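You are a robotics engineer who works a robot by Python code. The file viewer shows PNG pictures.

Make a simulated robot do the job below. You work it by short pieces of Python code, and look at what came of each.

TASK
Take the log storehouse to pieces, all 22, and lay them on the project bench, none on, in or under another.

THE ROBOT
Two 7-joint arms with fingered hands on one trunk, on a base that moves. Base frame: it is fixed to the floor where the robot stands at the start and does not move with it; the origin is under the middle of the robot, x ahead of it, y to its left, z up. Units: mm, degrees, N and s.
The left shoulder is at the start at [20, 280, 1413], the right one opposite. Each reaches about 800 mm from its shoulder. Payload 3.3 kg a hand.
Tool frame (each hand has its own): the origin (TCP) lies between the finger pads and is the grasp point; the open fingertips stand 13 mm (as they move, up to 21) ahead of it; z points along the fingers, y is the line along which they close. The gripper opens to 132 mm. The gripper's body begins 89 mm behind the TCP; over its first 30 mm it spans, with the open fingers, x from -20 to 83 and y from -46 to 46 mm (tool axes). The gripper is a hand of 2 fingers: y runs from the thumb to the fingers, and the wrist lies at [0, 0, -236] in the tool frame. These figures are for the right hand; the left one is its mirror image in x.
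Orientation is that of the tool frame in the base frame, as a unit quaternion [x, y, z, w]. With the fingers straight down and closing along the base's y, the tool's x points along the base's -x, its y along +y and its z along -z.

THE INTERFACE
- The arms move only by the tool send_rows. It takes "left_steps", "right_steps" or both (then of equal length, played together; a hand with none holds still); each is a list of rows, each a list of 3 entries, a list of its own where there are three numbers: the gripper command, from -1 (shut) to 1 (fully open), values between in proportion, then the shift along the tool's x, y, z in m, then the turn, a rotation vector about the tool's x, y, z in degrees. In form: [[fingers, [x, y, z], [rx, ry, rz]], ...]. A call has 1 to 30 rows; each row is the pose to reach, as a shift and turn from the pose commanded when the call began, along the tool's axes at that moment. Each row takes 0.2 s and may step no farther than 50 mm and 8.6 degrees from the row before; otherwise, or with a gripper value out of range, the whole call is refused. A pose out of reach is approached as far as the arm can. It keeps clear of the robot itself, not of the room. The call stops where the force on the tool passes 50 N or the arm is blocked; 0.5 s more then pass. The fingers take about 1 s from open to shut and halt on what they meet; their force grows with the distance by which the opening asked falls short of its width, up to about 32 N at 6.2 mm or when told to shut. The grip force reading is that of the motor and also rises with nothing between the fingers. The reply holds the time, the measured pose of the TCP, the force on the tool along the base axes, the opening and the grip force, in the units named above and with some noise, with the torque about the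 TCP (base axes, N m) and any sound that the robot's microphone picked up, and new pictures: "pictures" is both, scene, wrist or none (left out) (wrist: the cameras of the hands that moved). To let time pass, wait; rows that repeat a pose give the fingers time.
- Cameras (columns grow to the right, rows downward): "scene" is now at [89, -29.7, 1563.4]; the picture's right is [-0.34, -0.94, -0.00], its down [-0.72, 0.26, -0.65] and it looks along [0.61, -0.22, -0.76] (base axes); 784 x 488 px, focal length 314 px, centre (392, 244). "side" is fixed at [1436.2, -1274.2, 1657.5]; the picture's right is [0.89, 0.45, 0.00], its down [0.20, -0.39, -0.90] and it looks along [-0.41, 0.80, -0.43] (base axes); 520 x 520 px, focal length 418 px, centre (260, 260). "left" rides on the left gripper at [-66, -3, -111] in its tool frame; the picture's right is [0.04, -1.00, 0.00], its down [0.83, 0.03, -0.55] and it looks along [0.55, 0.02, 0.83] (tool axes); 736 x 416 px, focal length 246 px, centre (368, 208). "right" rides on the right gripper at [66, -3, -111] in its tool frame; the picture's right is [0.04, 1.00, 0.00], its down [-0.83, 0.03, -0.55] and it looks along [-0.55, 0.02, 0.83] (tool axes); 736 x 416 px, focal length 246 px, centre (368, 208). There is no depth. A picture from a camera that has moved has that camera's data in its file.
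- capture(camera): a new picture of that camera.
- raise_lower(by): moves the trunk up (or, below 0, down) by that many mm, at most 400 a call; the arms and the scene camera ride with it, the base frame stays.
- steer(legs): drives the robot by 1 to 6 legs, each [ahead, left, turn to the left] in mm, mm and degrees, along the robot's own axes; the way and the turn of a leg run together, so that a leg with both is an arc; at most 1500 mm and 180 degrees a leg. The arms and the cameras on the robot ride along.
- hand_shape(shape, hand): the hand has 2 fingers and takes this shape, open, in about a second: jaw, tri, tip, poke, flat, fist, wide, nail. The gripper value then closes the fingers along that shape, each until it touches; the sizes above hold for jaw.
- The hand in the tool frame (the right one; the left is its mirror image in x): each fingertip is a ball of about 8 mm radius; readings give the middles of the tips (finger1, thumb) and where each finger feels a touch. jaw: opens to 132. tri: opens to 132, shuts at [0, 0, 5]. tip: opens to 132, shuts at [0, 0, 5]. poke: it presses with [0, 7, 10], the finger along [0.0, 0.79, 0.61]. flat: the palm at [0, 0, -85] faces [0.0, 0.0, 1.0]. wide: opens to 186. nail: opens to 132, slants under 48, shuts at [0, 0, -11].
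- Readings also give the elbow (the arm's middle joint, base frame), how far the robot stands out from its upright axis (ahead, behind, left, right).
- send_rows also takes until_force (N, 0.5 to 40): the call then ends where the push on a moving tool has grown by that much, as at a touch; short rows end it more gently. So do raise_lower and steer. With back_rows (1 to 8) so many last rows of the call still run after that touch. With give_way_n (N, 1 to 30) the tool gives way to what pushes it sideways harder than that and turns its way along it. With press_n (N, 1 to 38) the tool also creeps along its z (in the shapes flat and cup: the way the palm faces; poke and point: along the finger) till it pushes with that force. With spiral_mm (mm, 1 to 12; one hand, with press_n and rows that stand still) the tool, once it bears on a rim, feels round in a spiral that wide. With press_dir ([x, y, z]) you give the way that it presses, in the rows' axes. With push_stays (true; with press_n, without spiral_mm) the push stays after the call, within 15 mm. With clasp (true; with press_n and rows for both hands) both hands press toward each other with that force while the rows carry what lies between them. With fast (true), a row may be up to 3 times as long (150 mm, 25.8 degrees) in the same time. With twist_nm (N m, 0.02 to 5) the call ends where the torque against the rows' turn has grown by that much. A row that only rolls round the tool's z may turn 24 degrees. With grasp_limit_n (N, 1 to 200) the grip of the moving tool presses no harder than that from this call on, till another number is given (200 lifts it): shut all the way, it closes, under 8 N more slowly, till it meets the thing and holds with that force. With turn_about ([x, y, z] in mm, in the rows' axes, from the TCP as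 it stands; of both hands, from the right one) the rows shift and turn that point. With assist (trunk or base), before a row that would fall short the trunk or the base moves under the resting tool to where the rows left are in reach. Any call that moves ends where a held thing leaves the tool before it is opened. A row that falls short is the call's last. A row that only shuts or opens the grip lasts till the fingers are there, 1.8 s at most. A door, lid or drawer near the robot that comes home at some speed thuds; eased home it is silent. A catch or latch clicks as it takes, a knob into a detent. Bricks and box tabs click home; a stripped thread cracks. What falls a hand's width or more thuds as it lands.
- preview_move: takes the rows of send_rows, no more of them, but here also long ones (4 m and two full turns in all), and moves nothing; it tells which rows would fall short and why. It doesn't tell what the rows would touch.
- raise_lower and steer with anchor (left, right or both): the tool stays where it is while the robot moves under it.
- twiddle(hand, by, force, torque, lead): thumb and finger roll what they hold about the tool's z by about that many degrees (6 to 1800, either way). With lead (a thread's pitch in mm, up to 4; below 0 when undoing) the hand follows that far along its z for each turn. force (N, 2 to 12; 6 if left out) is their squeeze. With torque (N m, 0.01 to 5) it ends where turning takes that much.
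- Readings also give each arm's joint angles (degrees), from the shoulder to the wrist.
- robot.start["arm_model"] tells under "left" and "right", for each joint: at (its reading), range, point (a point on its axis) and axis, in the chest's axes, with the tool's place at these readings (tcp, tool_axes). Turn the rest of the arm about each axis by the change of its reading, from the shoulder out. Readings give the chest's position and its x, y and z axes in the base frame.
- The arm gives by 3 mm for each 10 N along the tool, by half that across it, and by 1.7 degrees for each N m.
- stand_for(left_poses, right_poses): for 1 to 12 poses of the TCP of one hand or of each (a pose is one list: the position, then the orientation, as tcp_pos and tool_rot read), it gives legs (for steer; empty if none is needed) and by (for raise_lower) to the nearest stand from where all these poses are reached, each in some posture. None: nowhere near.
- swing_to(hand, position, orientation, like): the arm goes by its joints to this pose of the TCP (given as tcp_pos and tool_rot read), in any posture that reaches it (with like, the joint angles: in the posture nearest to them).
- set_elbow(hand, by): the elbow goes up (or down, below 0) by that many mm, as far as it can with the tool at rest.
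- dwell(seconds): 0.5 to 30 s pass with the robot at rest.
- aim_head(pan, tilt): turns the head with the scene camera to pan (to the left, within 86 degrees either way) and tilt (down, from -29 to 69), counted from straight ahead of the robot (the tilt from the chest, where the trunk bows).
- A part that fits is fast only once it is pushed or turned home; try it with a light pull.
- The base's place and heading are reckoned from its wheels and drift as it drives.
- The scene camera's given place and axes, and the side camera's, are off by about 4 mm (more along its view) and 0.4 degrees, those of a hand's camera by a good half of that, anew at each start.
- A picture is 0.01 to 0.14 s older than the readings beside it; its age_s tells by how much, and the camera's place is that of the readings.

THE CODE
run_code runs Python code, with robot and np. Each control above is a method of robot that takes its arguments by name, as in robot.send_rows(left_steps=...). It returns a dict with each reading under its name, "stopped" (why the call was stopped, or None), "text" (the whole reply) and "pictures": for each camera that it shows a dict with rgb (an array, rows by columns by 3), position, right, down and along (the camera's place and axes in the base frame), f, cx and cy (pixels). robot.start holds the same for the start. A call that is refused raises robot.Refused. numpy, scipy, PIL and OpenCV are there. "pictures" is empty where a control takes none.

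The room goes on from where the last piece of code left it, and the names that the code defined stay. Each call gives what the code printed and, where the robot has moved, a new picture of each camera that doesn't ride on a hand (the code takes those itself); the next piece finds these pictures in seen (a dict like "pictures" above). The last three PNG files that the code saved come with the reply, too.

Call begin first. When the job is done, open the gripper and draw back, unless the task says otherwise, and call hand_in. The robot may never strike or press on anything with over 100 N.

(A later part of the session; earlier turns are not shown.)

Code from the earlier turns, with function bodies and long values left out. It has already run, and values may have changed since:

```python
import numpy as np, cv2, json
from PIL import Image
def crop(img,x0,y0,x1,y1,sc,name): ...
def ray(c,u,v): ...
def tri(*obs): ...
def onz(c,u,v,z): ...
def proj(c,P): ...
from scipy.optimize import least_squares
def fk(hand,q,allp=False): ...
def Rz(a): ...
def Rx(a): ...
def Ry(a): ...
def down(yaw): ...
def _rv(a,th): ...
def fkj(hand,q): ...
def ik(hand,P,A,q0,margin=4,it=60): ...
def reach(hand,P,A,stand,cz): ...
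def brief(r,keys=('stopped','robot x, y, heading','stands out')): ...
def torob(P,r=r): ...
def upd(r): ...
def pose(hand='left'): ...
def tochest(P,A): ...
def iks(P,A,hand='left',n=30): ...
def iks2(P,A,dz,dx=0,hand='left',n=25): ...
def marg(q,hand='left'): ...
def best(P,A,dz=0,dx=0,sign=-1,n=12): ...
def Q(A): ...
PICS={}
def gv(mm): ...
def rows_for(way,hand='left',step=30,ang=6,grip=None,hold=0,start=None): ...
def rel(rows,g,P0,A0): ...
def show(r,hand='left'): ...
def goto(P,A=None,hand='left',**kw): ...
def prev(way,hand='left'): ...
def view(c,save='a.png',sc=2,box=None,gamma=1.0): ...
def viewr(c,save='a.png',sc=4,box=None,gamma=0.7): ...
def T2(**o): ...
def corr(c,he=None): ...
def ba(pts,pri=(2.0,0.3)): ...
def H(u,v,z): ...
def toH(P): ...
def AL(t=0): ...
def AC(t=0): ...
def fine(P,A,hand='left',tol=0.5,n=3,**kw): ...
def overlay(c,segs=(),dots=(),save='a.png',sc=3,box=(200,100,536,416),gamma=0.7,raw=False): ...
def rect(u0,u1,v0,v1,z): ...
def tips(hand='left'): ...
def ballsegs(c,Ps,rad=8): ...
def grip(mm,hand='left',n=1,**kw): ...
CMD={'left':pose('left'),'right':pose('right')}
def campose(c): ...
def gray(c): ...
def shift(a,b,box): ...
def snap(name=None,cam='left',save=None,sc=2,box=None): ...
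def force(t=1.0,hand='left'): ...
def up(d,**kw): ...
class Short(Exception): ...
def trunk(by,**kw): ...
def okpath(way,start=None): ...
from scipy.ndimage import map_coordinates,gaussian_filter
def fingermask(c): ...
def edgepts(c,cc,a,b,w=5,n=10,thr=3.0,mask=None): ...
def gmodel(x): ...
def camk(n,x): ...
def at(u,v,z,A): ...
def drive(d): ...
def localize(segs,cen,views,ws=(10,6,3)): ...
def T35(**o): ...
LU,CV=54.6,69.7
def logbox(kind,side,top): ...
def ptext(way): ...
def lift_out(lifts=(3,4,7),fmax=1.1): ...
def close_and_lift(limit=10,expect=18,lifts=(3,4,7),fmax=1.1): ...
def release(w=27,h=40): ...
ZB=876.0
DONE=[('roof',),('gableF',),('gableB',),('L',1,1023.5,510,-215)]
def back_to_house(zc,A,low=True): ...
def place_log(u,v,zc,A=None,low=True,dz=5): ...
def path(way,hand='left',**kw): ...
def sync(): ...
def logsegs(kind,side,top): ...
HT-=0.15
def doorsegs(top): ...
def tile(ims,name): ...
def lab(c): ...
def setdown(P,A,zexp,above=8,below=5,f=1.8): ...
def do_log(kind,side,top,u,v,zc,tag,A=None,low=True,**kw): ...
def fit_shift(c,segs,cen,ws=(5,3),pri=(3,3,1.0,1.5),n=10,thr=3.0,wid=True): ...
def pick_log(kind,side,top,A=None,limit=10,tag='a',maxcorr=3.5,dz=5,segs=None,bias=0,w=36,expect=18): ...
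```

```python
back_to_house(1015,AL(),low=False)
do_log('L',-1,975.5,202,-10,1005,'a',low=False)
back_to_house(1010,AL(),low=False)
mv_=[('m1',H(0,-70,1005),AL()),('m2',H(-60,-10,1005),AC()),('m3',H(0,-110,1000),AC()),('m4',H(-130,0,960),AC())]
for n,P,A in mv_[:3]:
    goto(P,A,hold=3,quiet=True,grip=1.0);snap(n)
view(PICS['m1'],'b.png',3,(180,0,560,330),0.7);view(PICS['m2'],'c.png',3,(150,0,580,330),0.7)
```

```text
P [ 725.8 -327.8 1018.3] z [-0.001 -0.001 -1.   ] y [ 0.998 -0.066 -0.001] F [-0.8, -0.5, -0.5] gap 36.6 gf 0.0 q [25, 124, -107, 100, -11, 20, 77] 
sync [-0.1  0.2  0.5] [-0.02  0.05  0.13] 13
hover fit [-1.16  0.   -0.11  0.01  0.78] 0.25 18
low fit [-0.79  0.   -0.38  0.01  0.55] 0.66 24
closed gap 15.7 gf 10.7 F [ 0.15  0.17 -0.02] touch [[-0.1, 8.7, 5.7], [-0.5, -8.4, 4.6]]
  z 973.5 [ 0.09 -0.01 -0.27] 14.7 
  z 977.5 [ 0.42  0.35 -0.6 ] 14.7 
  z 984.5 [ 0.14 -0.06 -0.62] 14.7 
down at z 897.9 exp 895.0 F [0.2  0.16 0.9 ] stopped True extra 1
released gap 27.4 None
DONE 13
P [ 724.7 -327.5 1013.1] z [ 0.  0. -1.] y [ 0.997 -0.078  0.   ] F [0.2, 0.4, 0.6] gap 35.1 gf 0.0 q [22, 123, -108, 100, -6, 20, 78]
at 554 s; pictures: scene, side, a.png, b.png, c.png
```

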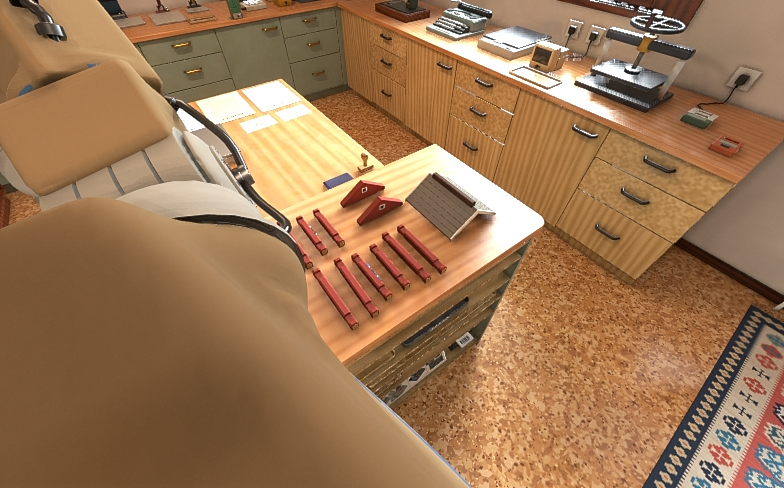

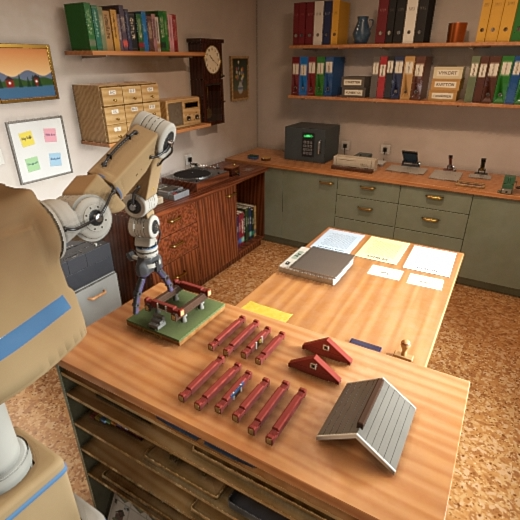

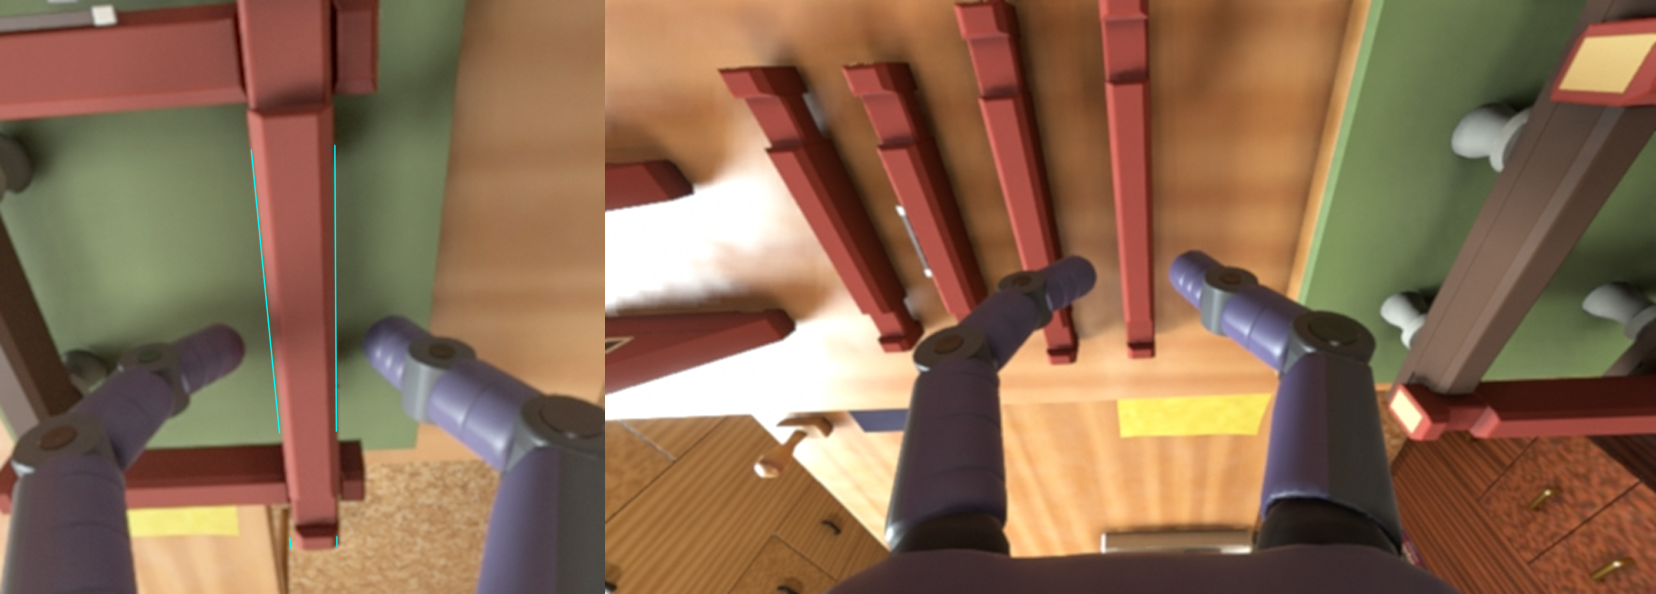

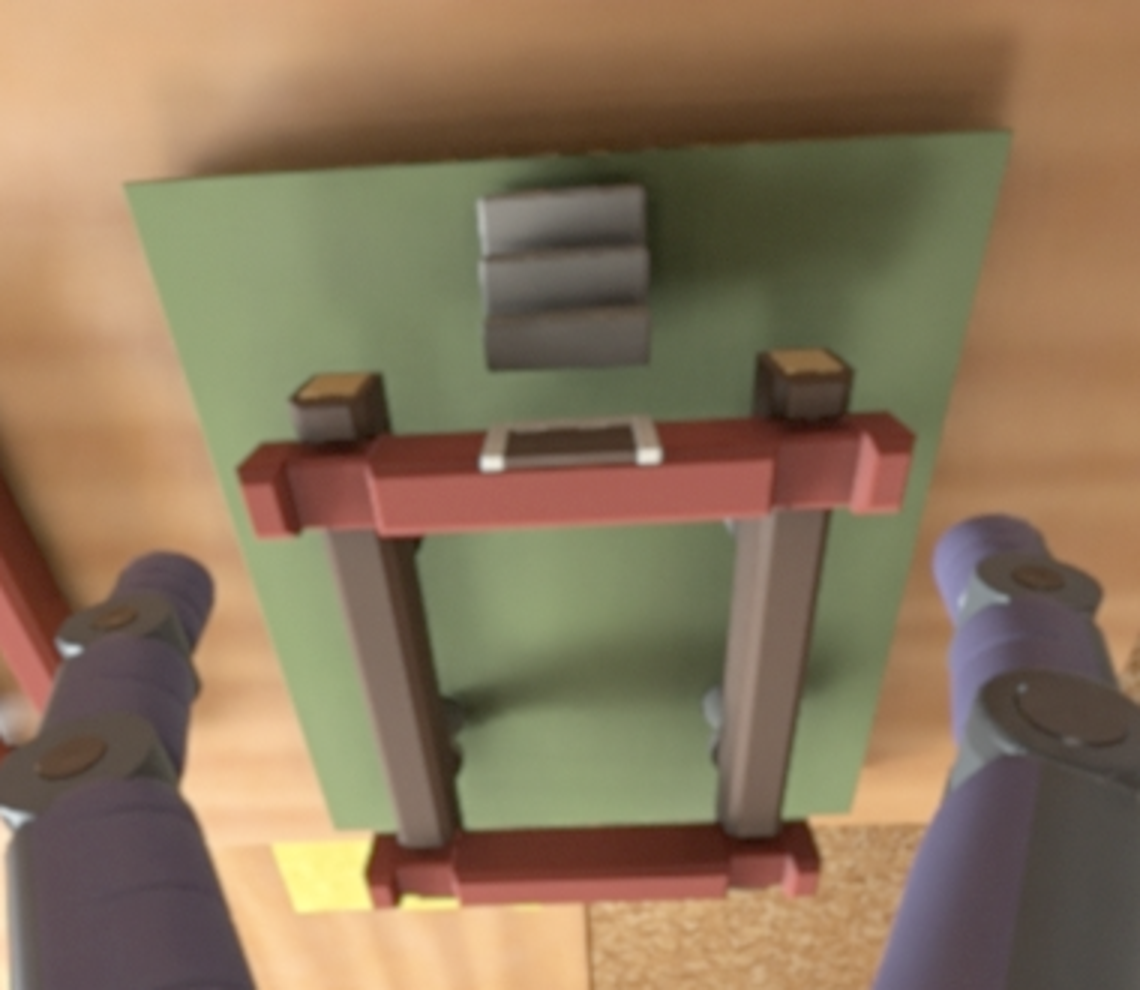

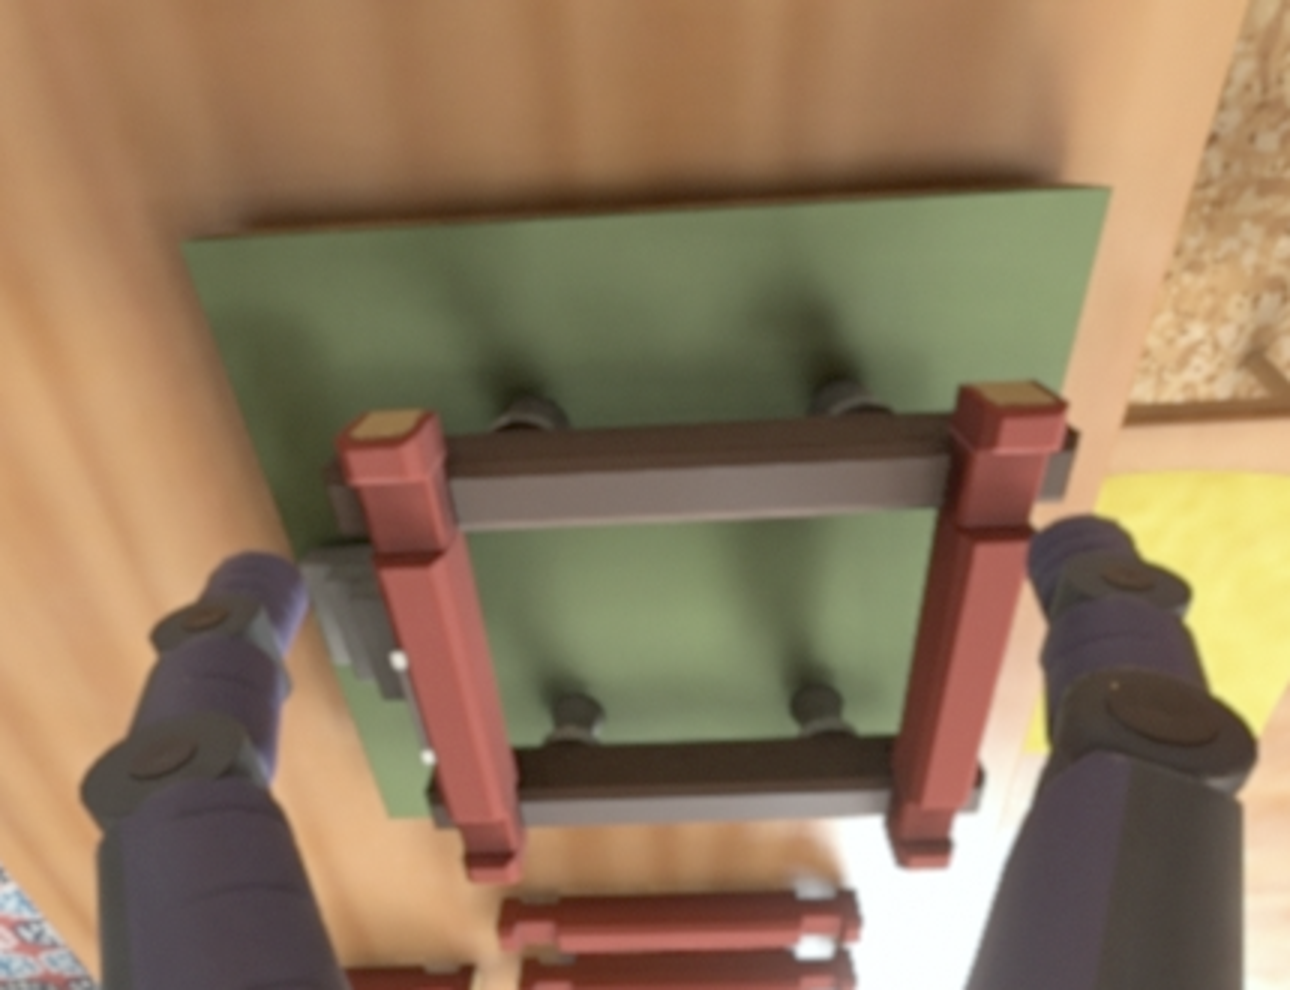

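```python
def TT(*o):
    x,e=tri(*[(corr(PICS[k]),u,v) for k,u,v in o]);return toH(x).round(1),e
view(PICS['m3'],'a.png',4,(230,30,500,300),0.7)
for A,nm in((AC(),'AC'),(AL(),'AL')):
  print(nm)
  for v in (-185,-240,-295):
    print(v,''.join('#' if okpath([(H(0,-60,1000),A),(H(u,-170,960),A),(H(u,v,945),A),(H(u,v,890),A)]) else '.' for u in (-110,-50,10,70,130,200)))
print(okpath([(H(-55,0,1000),AL()),(H(-165,0,990),AL()),(H(-165,0,888),AL())]))
print([toH(onz(corr(PICS['m2']),150+u/3,v/3,902)).round(1) for u,v in[(183,243),(1112,187)]],[toH(onz(corr(PICS['m1']),180+u/3,v/3,902)).round(1) for u,v in[(125,184),(1012,130),(334,829),(853,812)]])
```

```text
AC
-185 ######
-240 ######
-295 ###...
AL
-185 ######
-240 ######
-295 ###...
True
[array([-109.8, -131.8,  902. ]), array([-110.2,  106. ,  902. ])] [array([ 108.4, -132.3,  902. ]), array([-110.1, -132.4,  902. ]), array([109.6, 106.5, 902. ]), array([-111.3,  106.4,  902. ])]
at 554 s; pictures: scene, side, a.png
```

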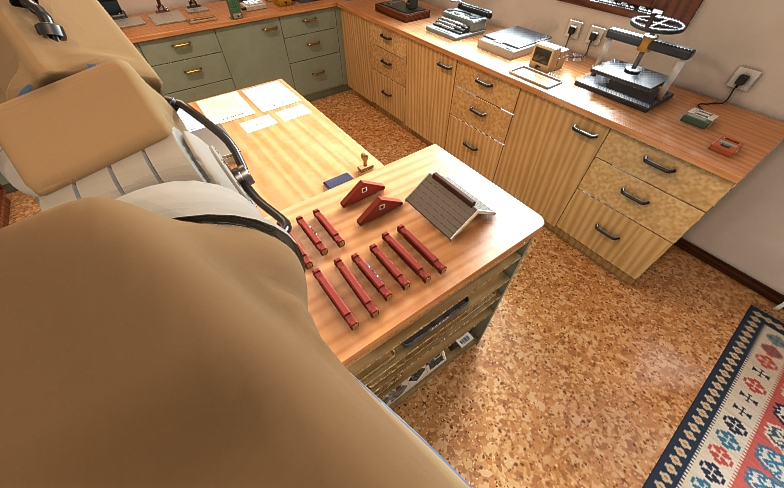

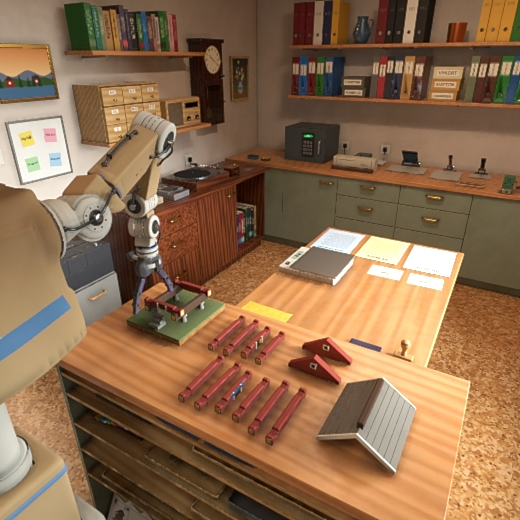

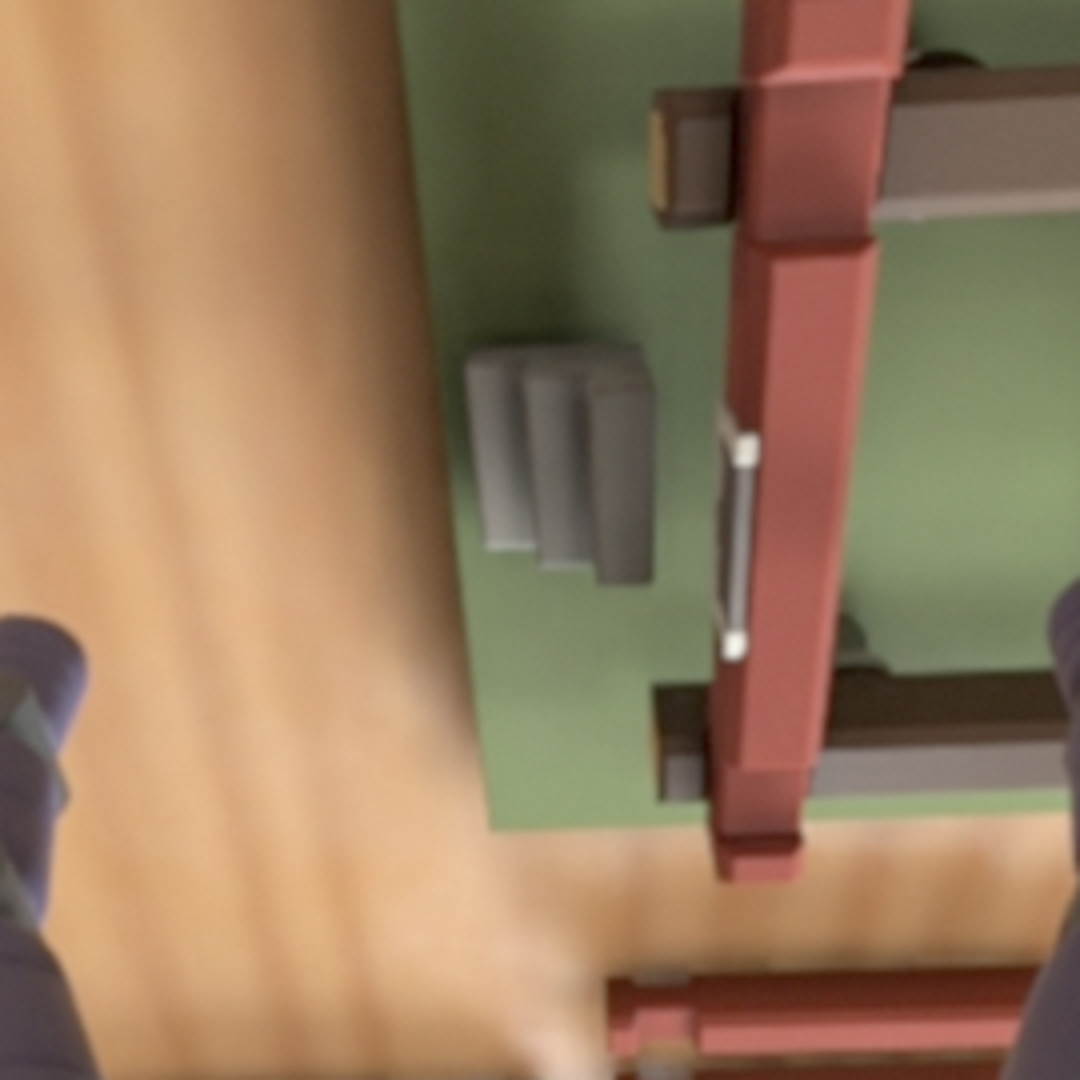

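```python
print('step top',TT(('m3',230+653/4,30+582/4),('m1',180+488/3,368/3)),TT(('m3',230+653/4,30+385/4),('m1',180+648/3,362/3)))
print('step low',TT(('m3',230+487/4,30+549/4),('m1',180+480/3,203/3)),TT(('m3',230+468/4,30+362/4),('m1',180+645/3,188/3)))
def place_log(u,v,zc,A=None,low=True,dz=5):
    A=AL() if A is None else A
    goto(np.r_[CMD['left'][0][:2],zc],None,step=10,quiet=True)
    if low=='front': w=[(H(u,-165,zc),A),(H(u,v,945),A)]
    elif low: w=[(H(170,-50,zc),A),(H(230,-140,955),A),(H(u,v,945),A)]
    else: w=[(H(u,v,zc),A),(H(u,v,945),A)]
    r=path(w,step=22,quiet=True)
    if 'left_touch' not in r: raise Exception('lost the log?')
    ok,z,F=setdown(H(u,v,0),A,ZB+24-dz)
    if not ok or abs(z-(ZB+24-dz))>4.5: raise Exception('no clear touch')
    release(h=56);return snap('set')
goto(H(0,40,1005),AC(),grip=gv(36),quiet=True)
do_log('C',1,963.5,-115,-298,1000,'a',A=AC(),low='front')
path([(H(-115,-165,1000),AC()),(H(0,-70,1000),AC())],grip=gv(36),hold=1)
```

```text
step top (array([ 17.9, -92.6, 939.8]), [0.1, 0.1]) (array([-19.6, -92.5, 940.5]), [0.4, 0.4])
step low (array([  17.7, -125.4,  921.9]), [0.5, 0.5]) (array([ -20.2, -126. ,  920.5]), [0.2, 0.2])
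sync [-0.8  0.2  1.3] [ 0.01  0.09 -0.17] 18
hover fit [-0.   -2.19 -0.04  0.   -0.06] 0.27 23
low fit [ 0.   -1.54 -0.04  0.    0.08] 0.27 23
closed gap 15.3 gf 9.8 F [ 0.35  0.07 -0.39] touch [[0.0, 9.1, 4.3], [-0.1, -8.9, 3.8]]
  z 961.5 [-0.21  0.22 -0.48] 15.1 
  z 965.5 [-0.13  0.04 -0.02] 15.1 
  z 972.5 [-0.4   0.03 -0.08] 15.1 
down at z 895.5 exp 895.0 F [0.39 0.36 1.72] stopped True extra 1
released gap 27.3 None
DONE 14
P [ 660.9 -393.2 1001.8] z [ 0.     0.004 -1.   ] y [-0.068 -0.998 -0.004] F [-0.5, -0.8, -0.2] gap 36.9 gf 0.0 q [-41, 110, -103, 111, 54, 2, -3]
at 587 s; pictures: scene, side, a.png
```

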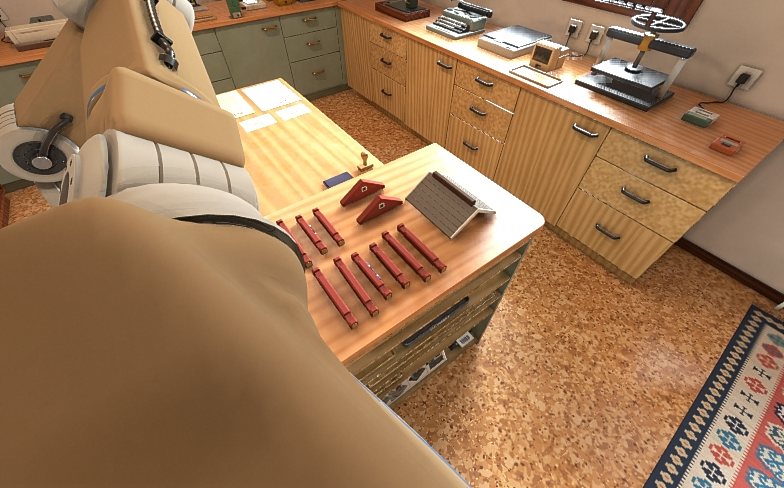

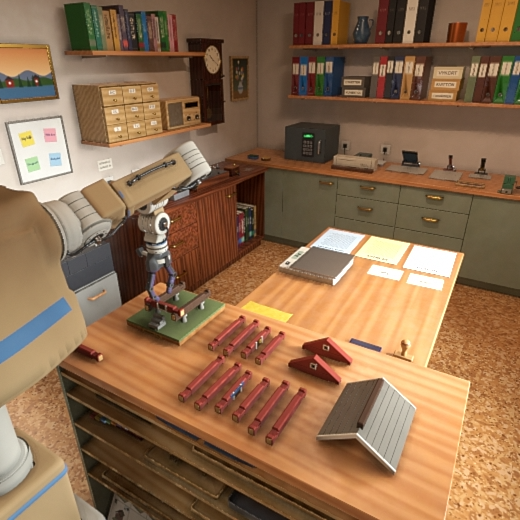

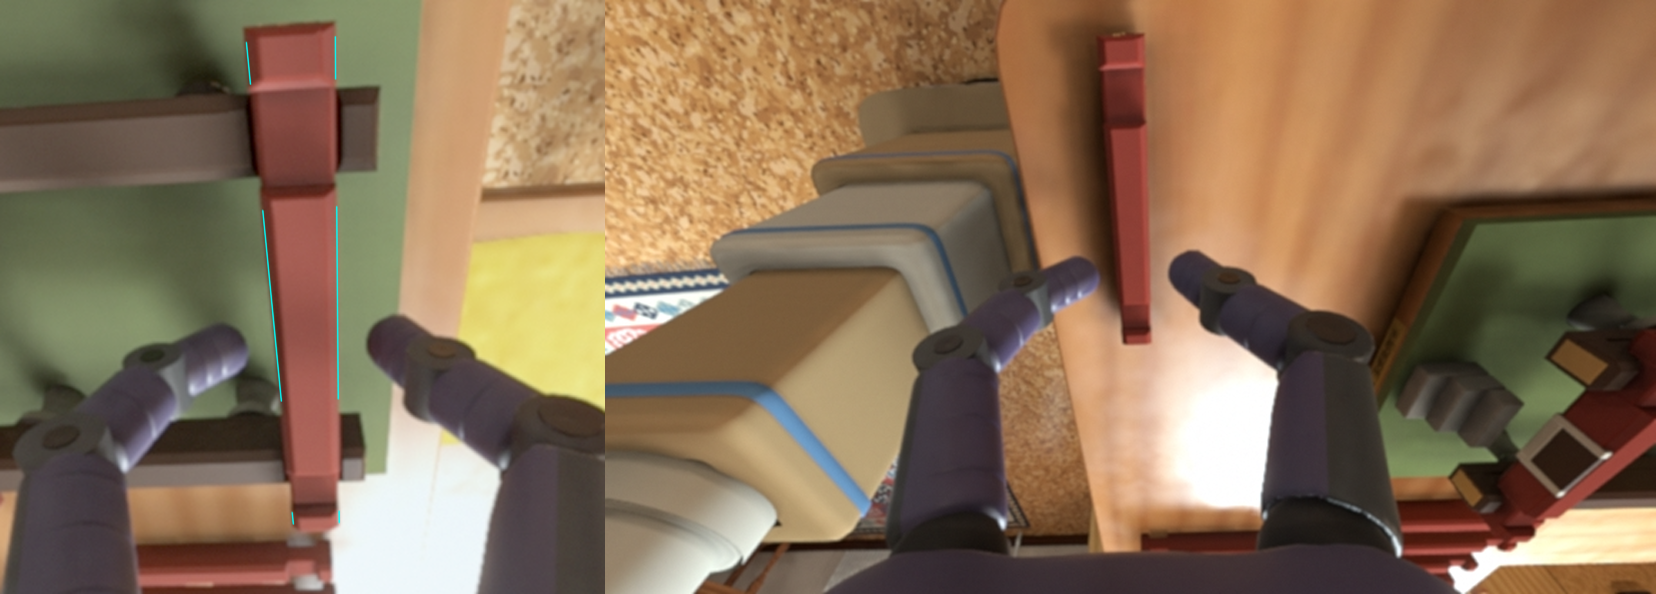

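```python
def do_log(kind,side,top,u,v,zc,tag,A=None,low=True,dz=5,**kw):
    if kind=='C' and side==-1: kw['segs']=doorsegs(top)
    ok,c,sg,c2=pick_log(kind,side,top,tag=tag,dz=dz,**kw)
    overlay(c,sg,box=(200,0,536,330),save='/tmp/_t.bmp',sc=1.8);t=np.array(Image.open('/tmp/_t.bmp'))
    if not ok:
        view(c2,tag+'.png',2,None,0.7);raise Exception('pick not ok')
    c3=place_log(u,v,zc,A=A,low=low,dz=dz);DONE.append((kind,side,top,u,v))
    tile([t,cv2.resize(c3['rgb'],(1051,594),interpolation=cv2.INTER_CUBIC)],tag+'.png');print('DONE',len(DONE))
do_log('C',-1,963.5,-115,-245,995,'a',A=AC(),low='front',dz=3.5,w=33)
path([(H(-115,-165,995),AC()),(H(0,-60,995),AC()),(H(0,-30,995),AL())],grip=1.0,hold=3)
c=snap('sills');view(c,'b.png',3,(180,0,560,330),0.7)
```

```text
sync [ 0.5  0.3 -0.2] [-0.13  0.05  0.08] 14
hover fit [ 0.   -0.15 -0.1   0.    0.44] 0.49 20
low fit [ 0.   -0.71  0.05  0.01  0.58] 0.39 19
closed gap 15.9 gf 10.3 F [-0.23  0.19 -0.07] touch [[0.0, 9.3, 5.1], [-0.2, -8.2, 3.9]]
  z 963.0 [-0.16 -0.59 -0.33] 15.9 
  z 967.0 [-0.1   0.02 -0.48] 15.9 
  z 974.0 [-0.22  0.02 -0.37] 15.9 
down at z 895.4 exp 896.5 F [-0.63  0.8   2.16] stopped True extra 1
released gap 27.5 None
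DONE 15
P [ 664.4 -352.2  996.8] z [ 0.002  0.007 -1.   ] y [ 0.997 -0.072  0.001] F [-0.1, -0.5, -0.5] gap 132.2 gf 0.1 q [-29, 109, -109, 101, 47, 9, 92]
at 618 s; pictures: scene, side, a.png, b.png
```

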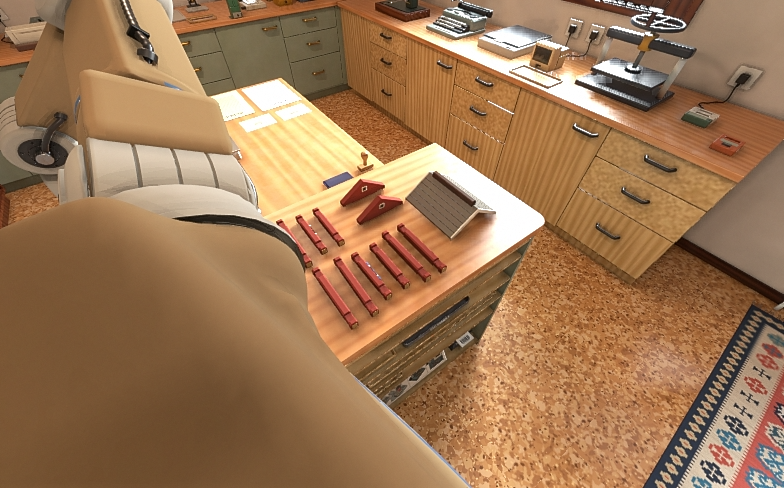

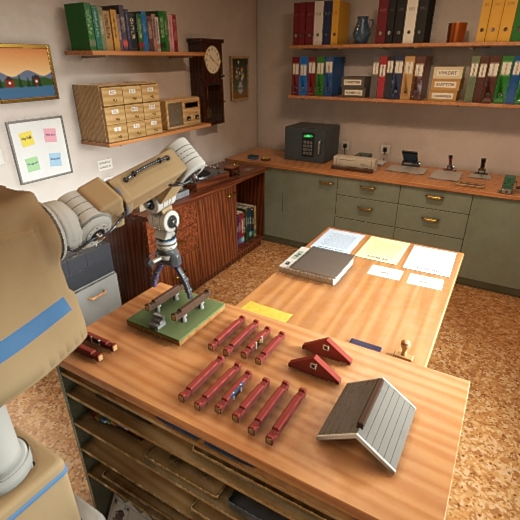

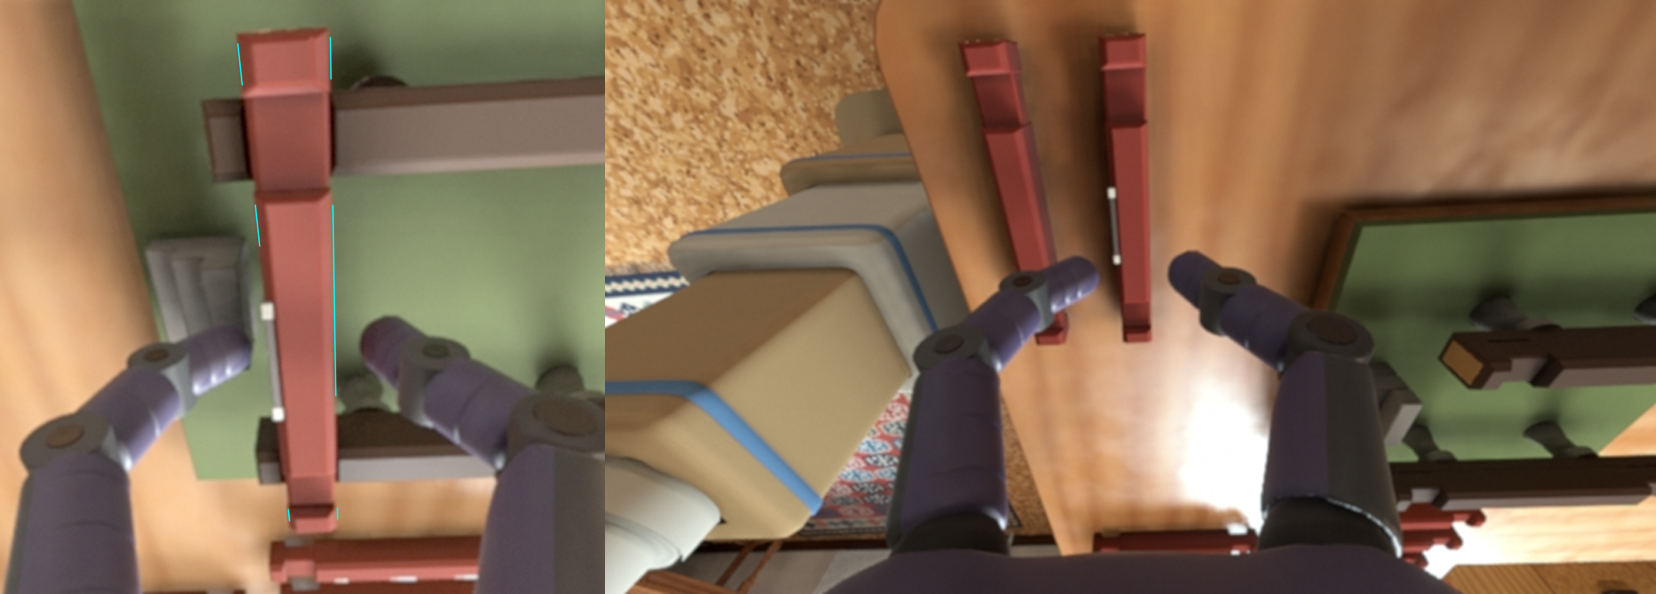

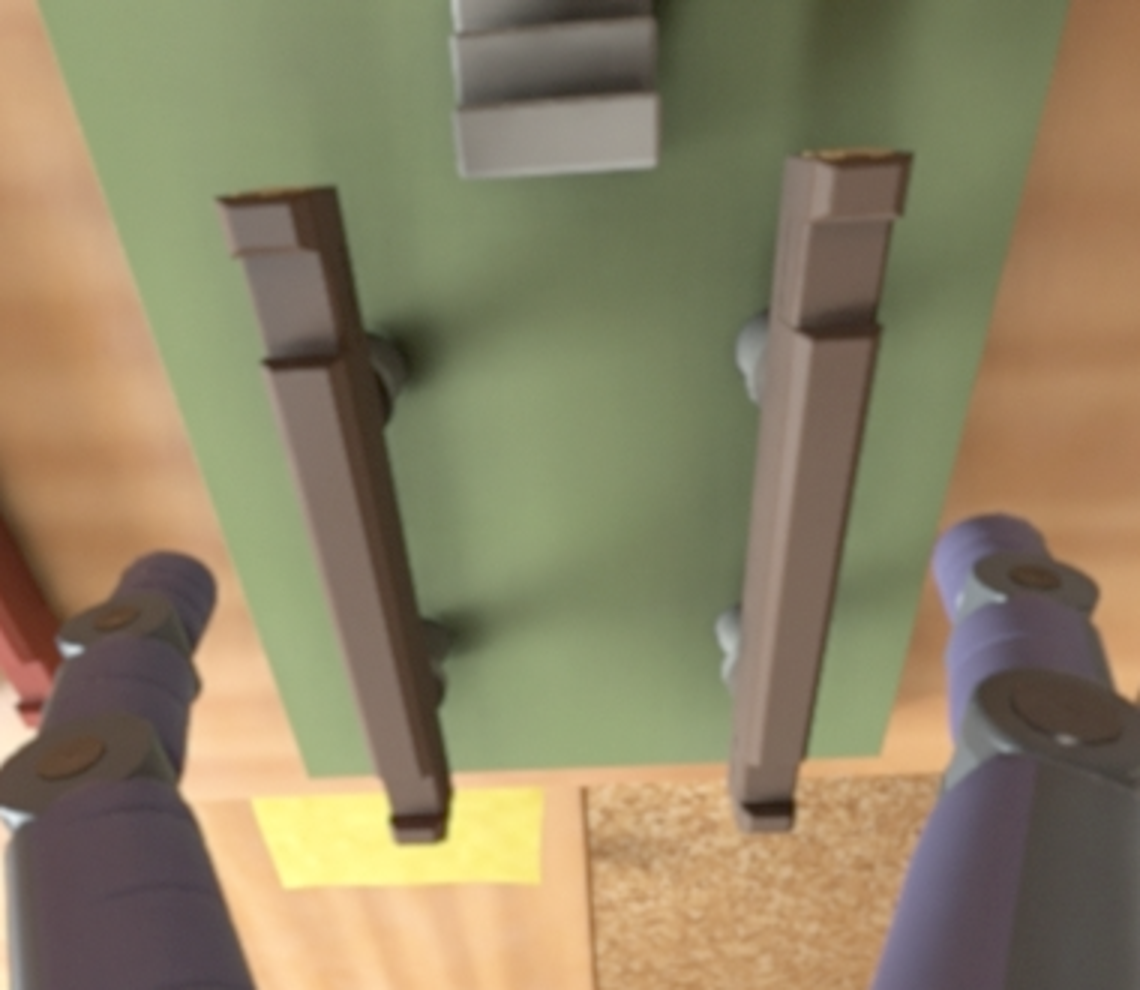

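```python
ok,c,sg,c2=pick_log('L',-1,951.5,dz=4)
overlay(c,sg,box=(200,0,536,330),save='a.png',sc=2)
if ok: up(12,step=3,quiet=True,hold=1)
c2=snap('held');view(c2,'b.png',2,None,0.7)
D=robot.capture(camera='side')['pictures']['side'];view(D,'c.png',8,(115,260,235,350))
```

```text
sync [ 0.1 -0.3 -0.4] [ 0.22 -0.02  0.04] 14
hover fit [-0.72 -0.   -0.    0.    0.46] 0.23 18
low fit [-0.08  0.   -0.32  0.    0.42] 0.22 20
closed gap 14.2 gf 10.4 F [-0.08 -0.06  0.07] touch [[-0.1, 9.4, 5.1], [0.1, -7.8, 5.0]]
  z 950.5 [ 0.11  0.16 -0.12] 13.7 
  z 954.5 [0.34 0.27 0.06] 13.7 
  z 961.5 [-0.15  0.12 -0.48] 13.7
at 631 s; pictures: scene, side, a.png, b.png, c.png
```

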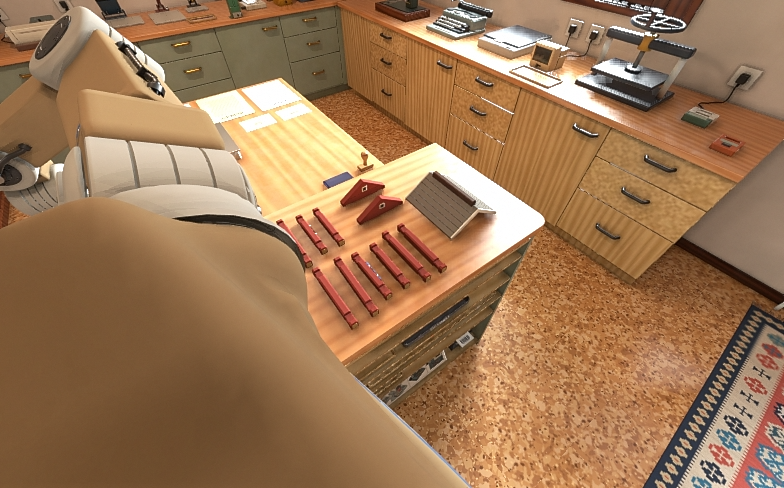

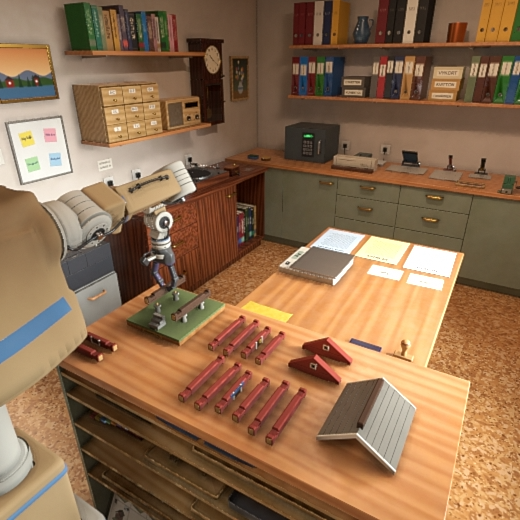

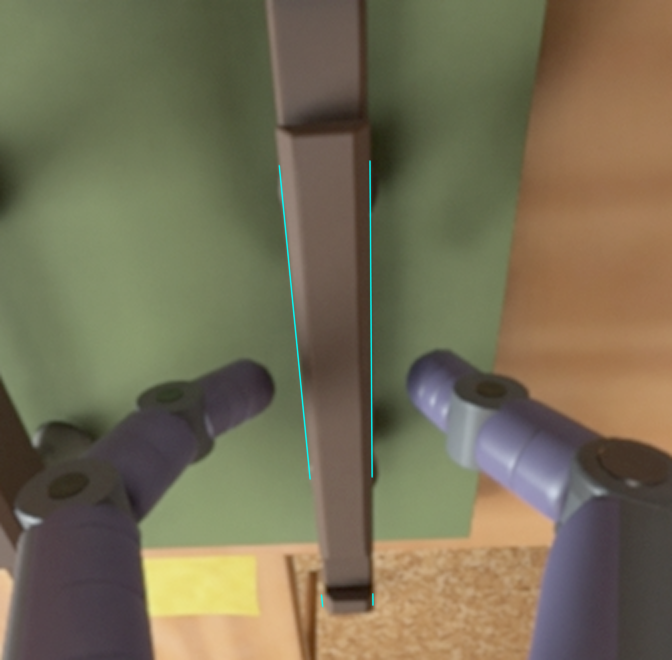

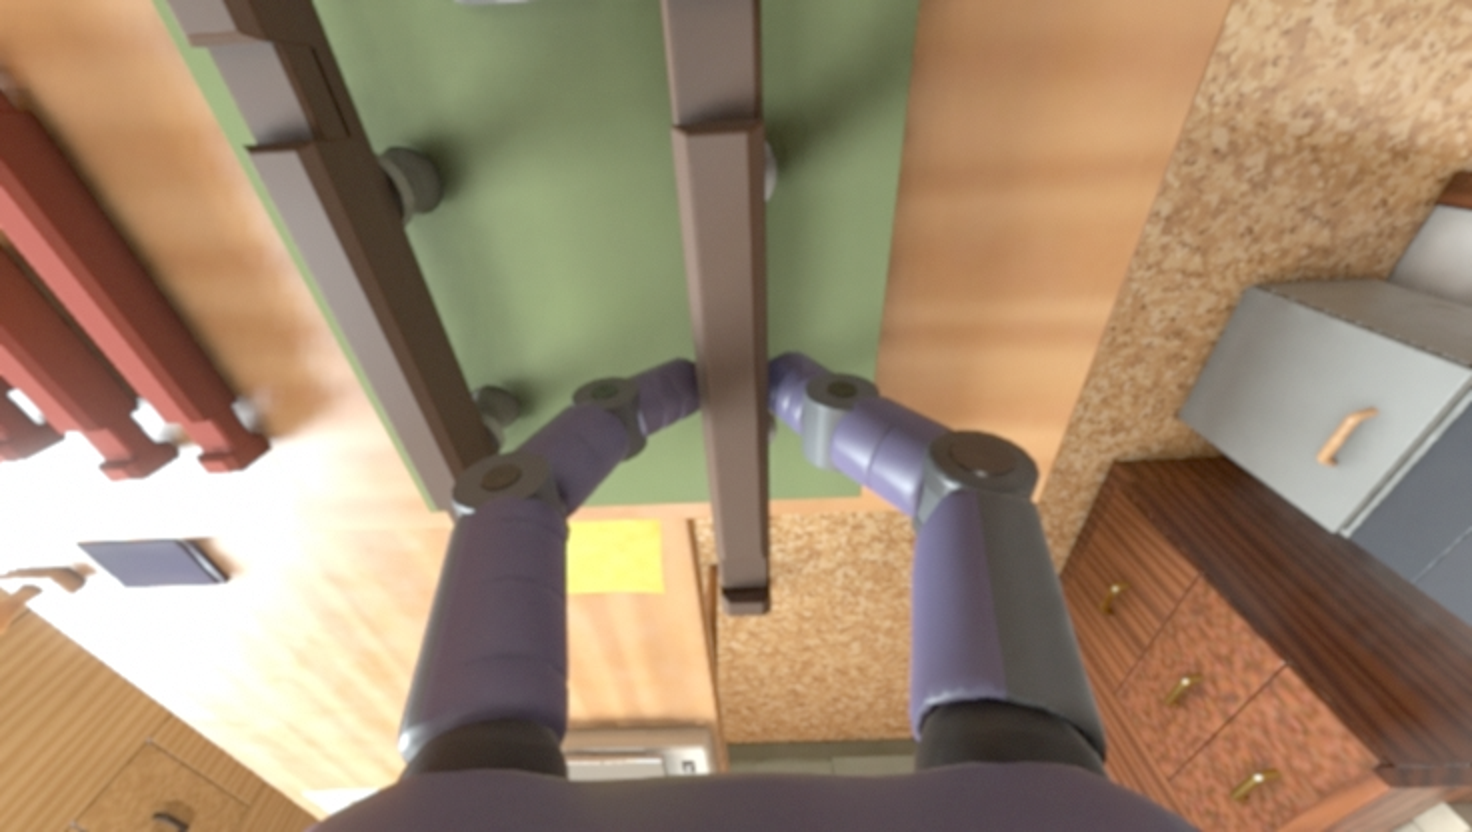

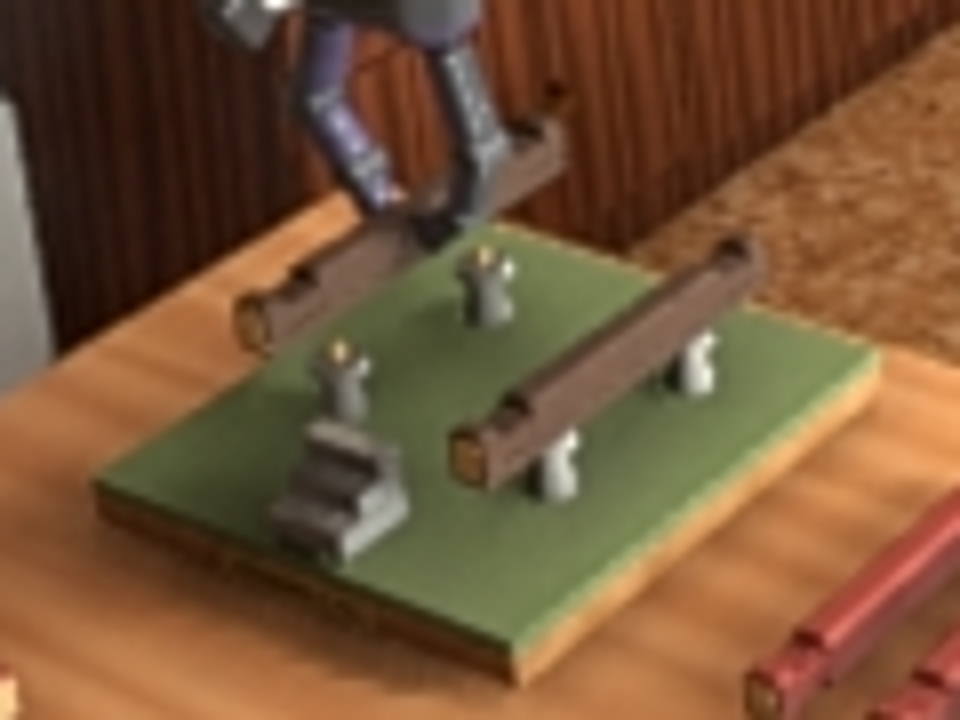

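```python
c=place_log(-163,-5,985,low=False,dz=4);DONE.append(('L',-1,951.5,-163,-5));view(c,'a.png',1.5)
path([(H(-163,-5,990),AL()),(H(54,0,990),AL())],grip=gv(36),hold=1)
do_log('L',1,951.5,-100,-190,985,'b',A=AC(),low='front',dz=4)
```

```text
down at z 898.1 exp 896.0 F [-0.13  0.23  0.6 ] stopped True extra 0
released gap 27.0 None
P [ 718.2 -327.8  989.4] z [ 0.  0. -1.] y [ 0.998 -0.068  0.   ] F [0.2, -0.5, 0.0] gap 35.1 gf 0.2 q [-43, 112, -91, 95, 45, 12, 102] 
sync [-0.5  0.2  0.7] [-0.01  0.04  0.15] 14
hover fit [-0.31 -0.    0.16  0.    0.15] 0.24 18
low fit [-0.89 -0.    0.17  0.    0.07] 0.49 24
closed gap 14.0 gf 9.8 F [-0.16 -0.33  0.01] touch [[-0.3, 8.6, 5.1], [0.0, -8.8, 4.6]]
  z 950.5 [-0.03 -0.17 -0.43] 13.2 
  z 954.5 [-0.18 -0.02 -0.01] 13.2 
  z 961.5 [ 0.57 -0.15 -0.41] 13.2 
down at z 895.6 exp 896.0 F [ 0.44 -0.17  0.47] stopped True extra 0
released gap 27.5 None
DONE 17
at 669 s; pictures: scene, side, a.png, b.png
```

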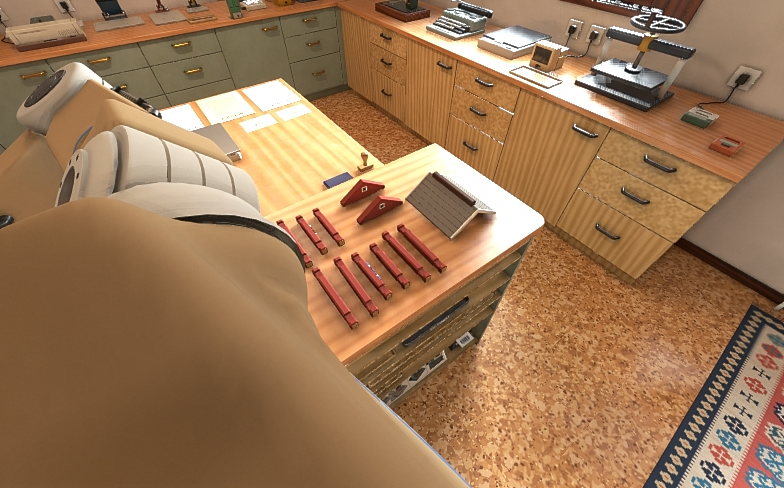

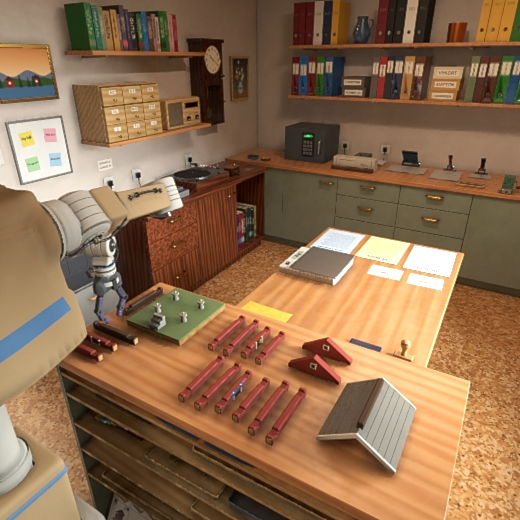

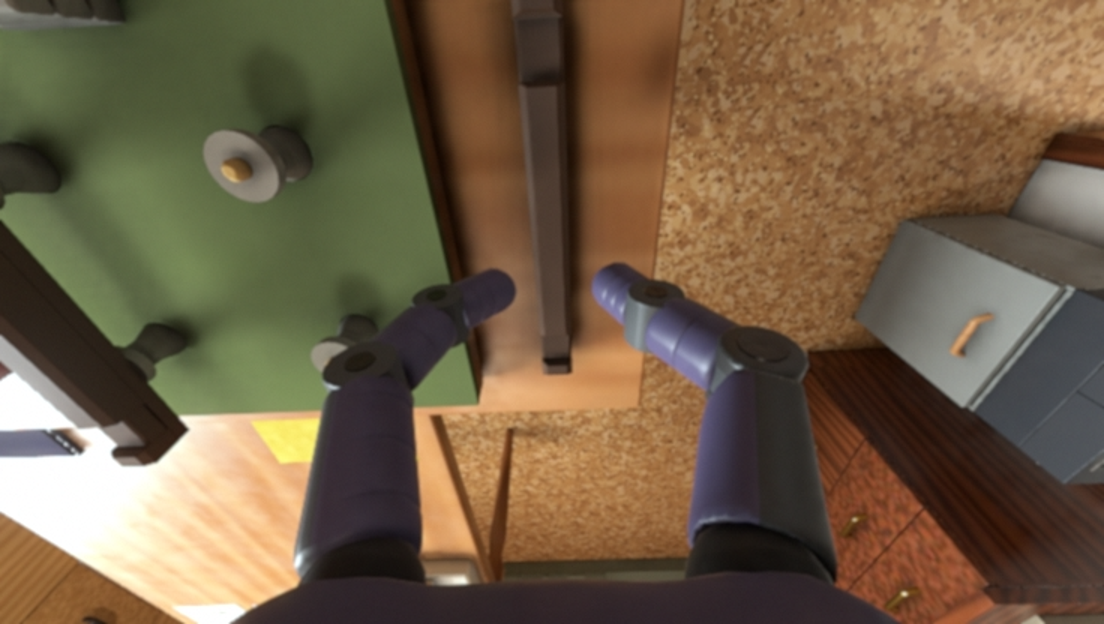

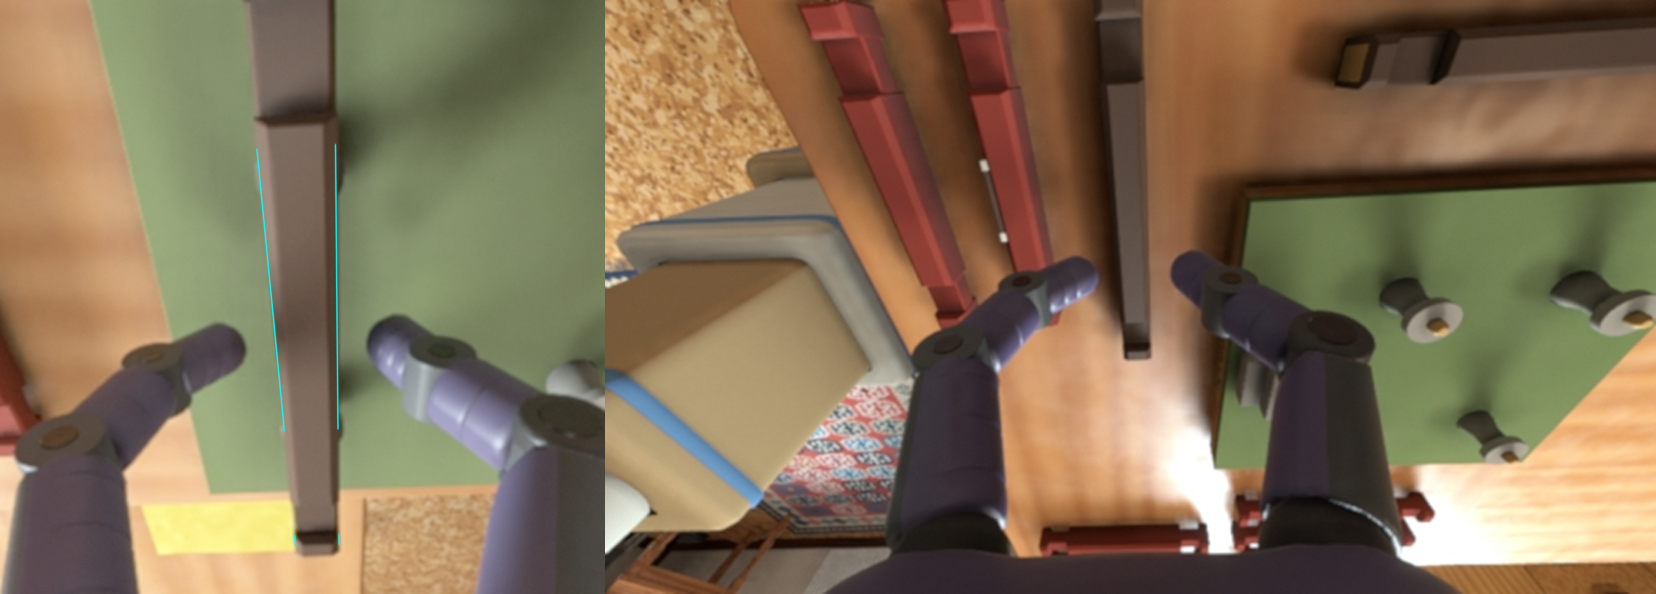

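```python
path([(H(-100,-165,985),AC()),(H(-40,0,975),AC())],grip=1.0,hold=3,quiet=True);sync()
pv=[('p1',H(-40,0,975),AC()),('p2',H(-100,0,960),AC()),('p3',H(0,-20,975),AL()),('p4',H(0,-100,975),AL())]
for n,P,A in pv:
    if n=='p3': goto(H(-40,0,985),AC(),quiet=True)
    r=goto(P,A,hold=3,quiet=True);snap(n)
view(PICS['p1'],'a.png',3.5,(190,20,550,300),0.7);view(PICS['p2'],'b.png',3.5,(190,100,550,380),0.7);view(PICS['p3'],'c.png',3.5,(190,0,550,300),0.7)
```

```text
sync [ 0.4 -0.  -0.8] [-0.05  0.05 -0.06] 13
at 680 s; pictures: scene, side, a.png, b.png, c.png
```

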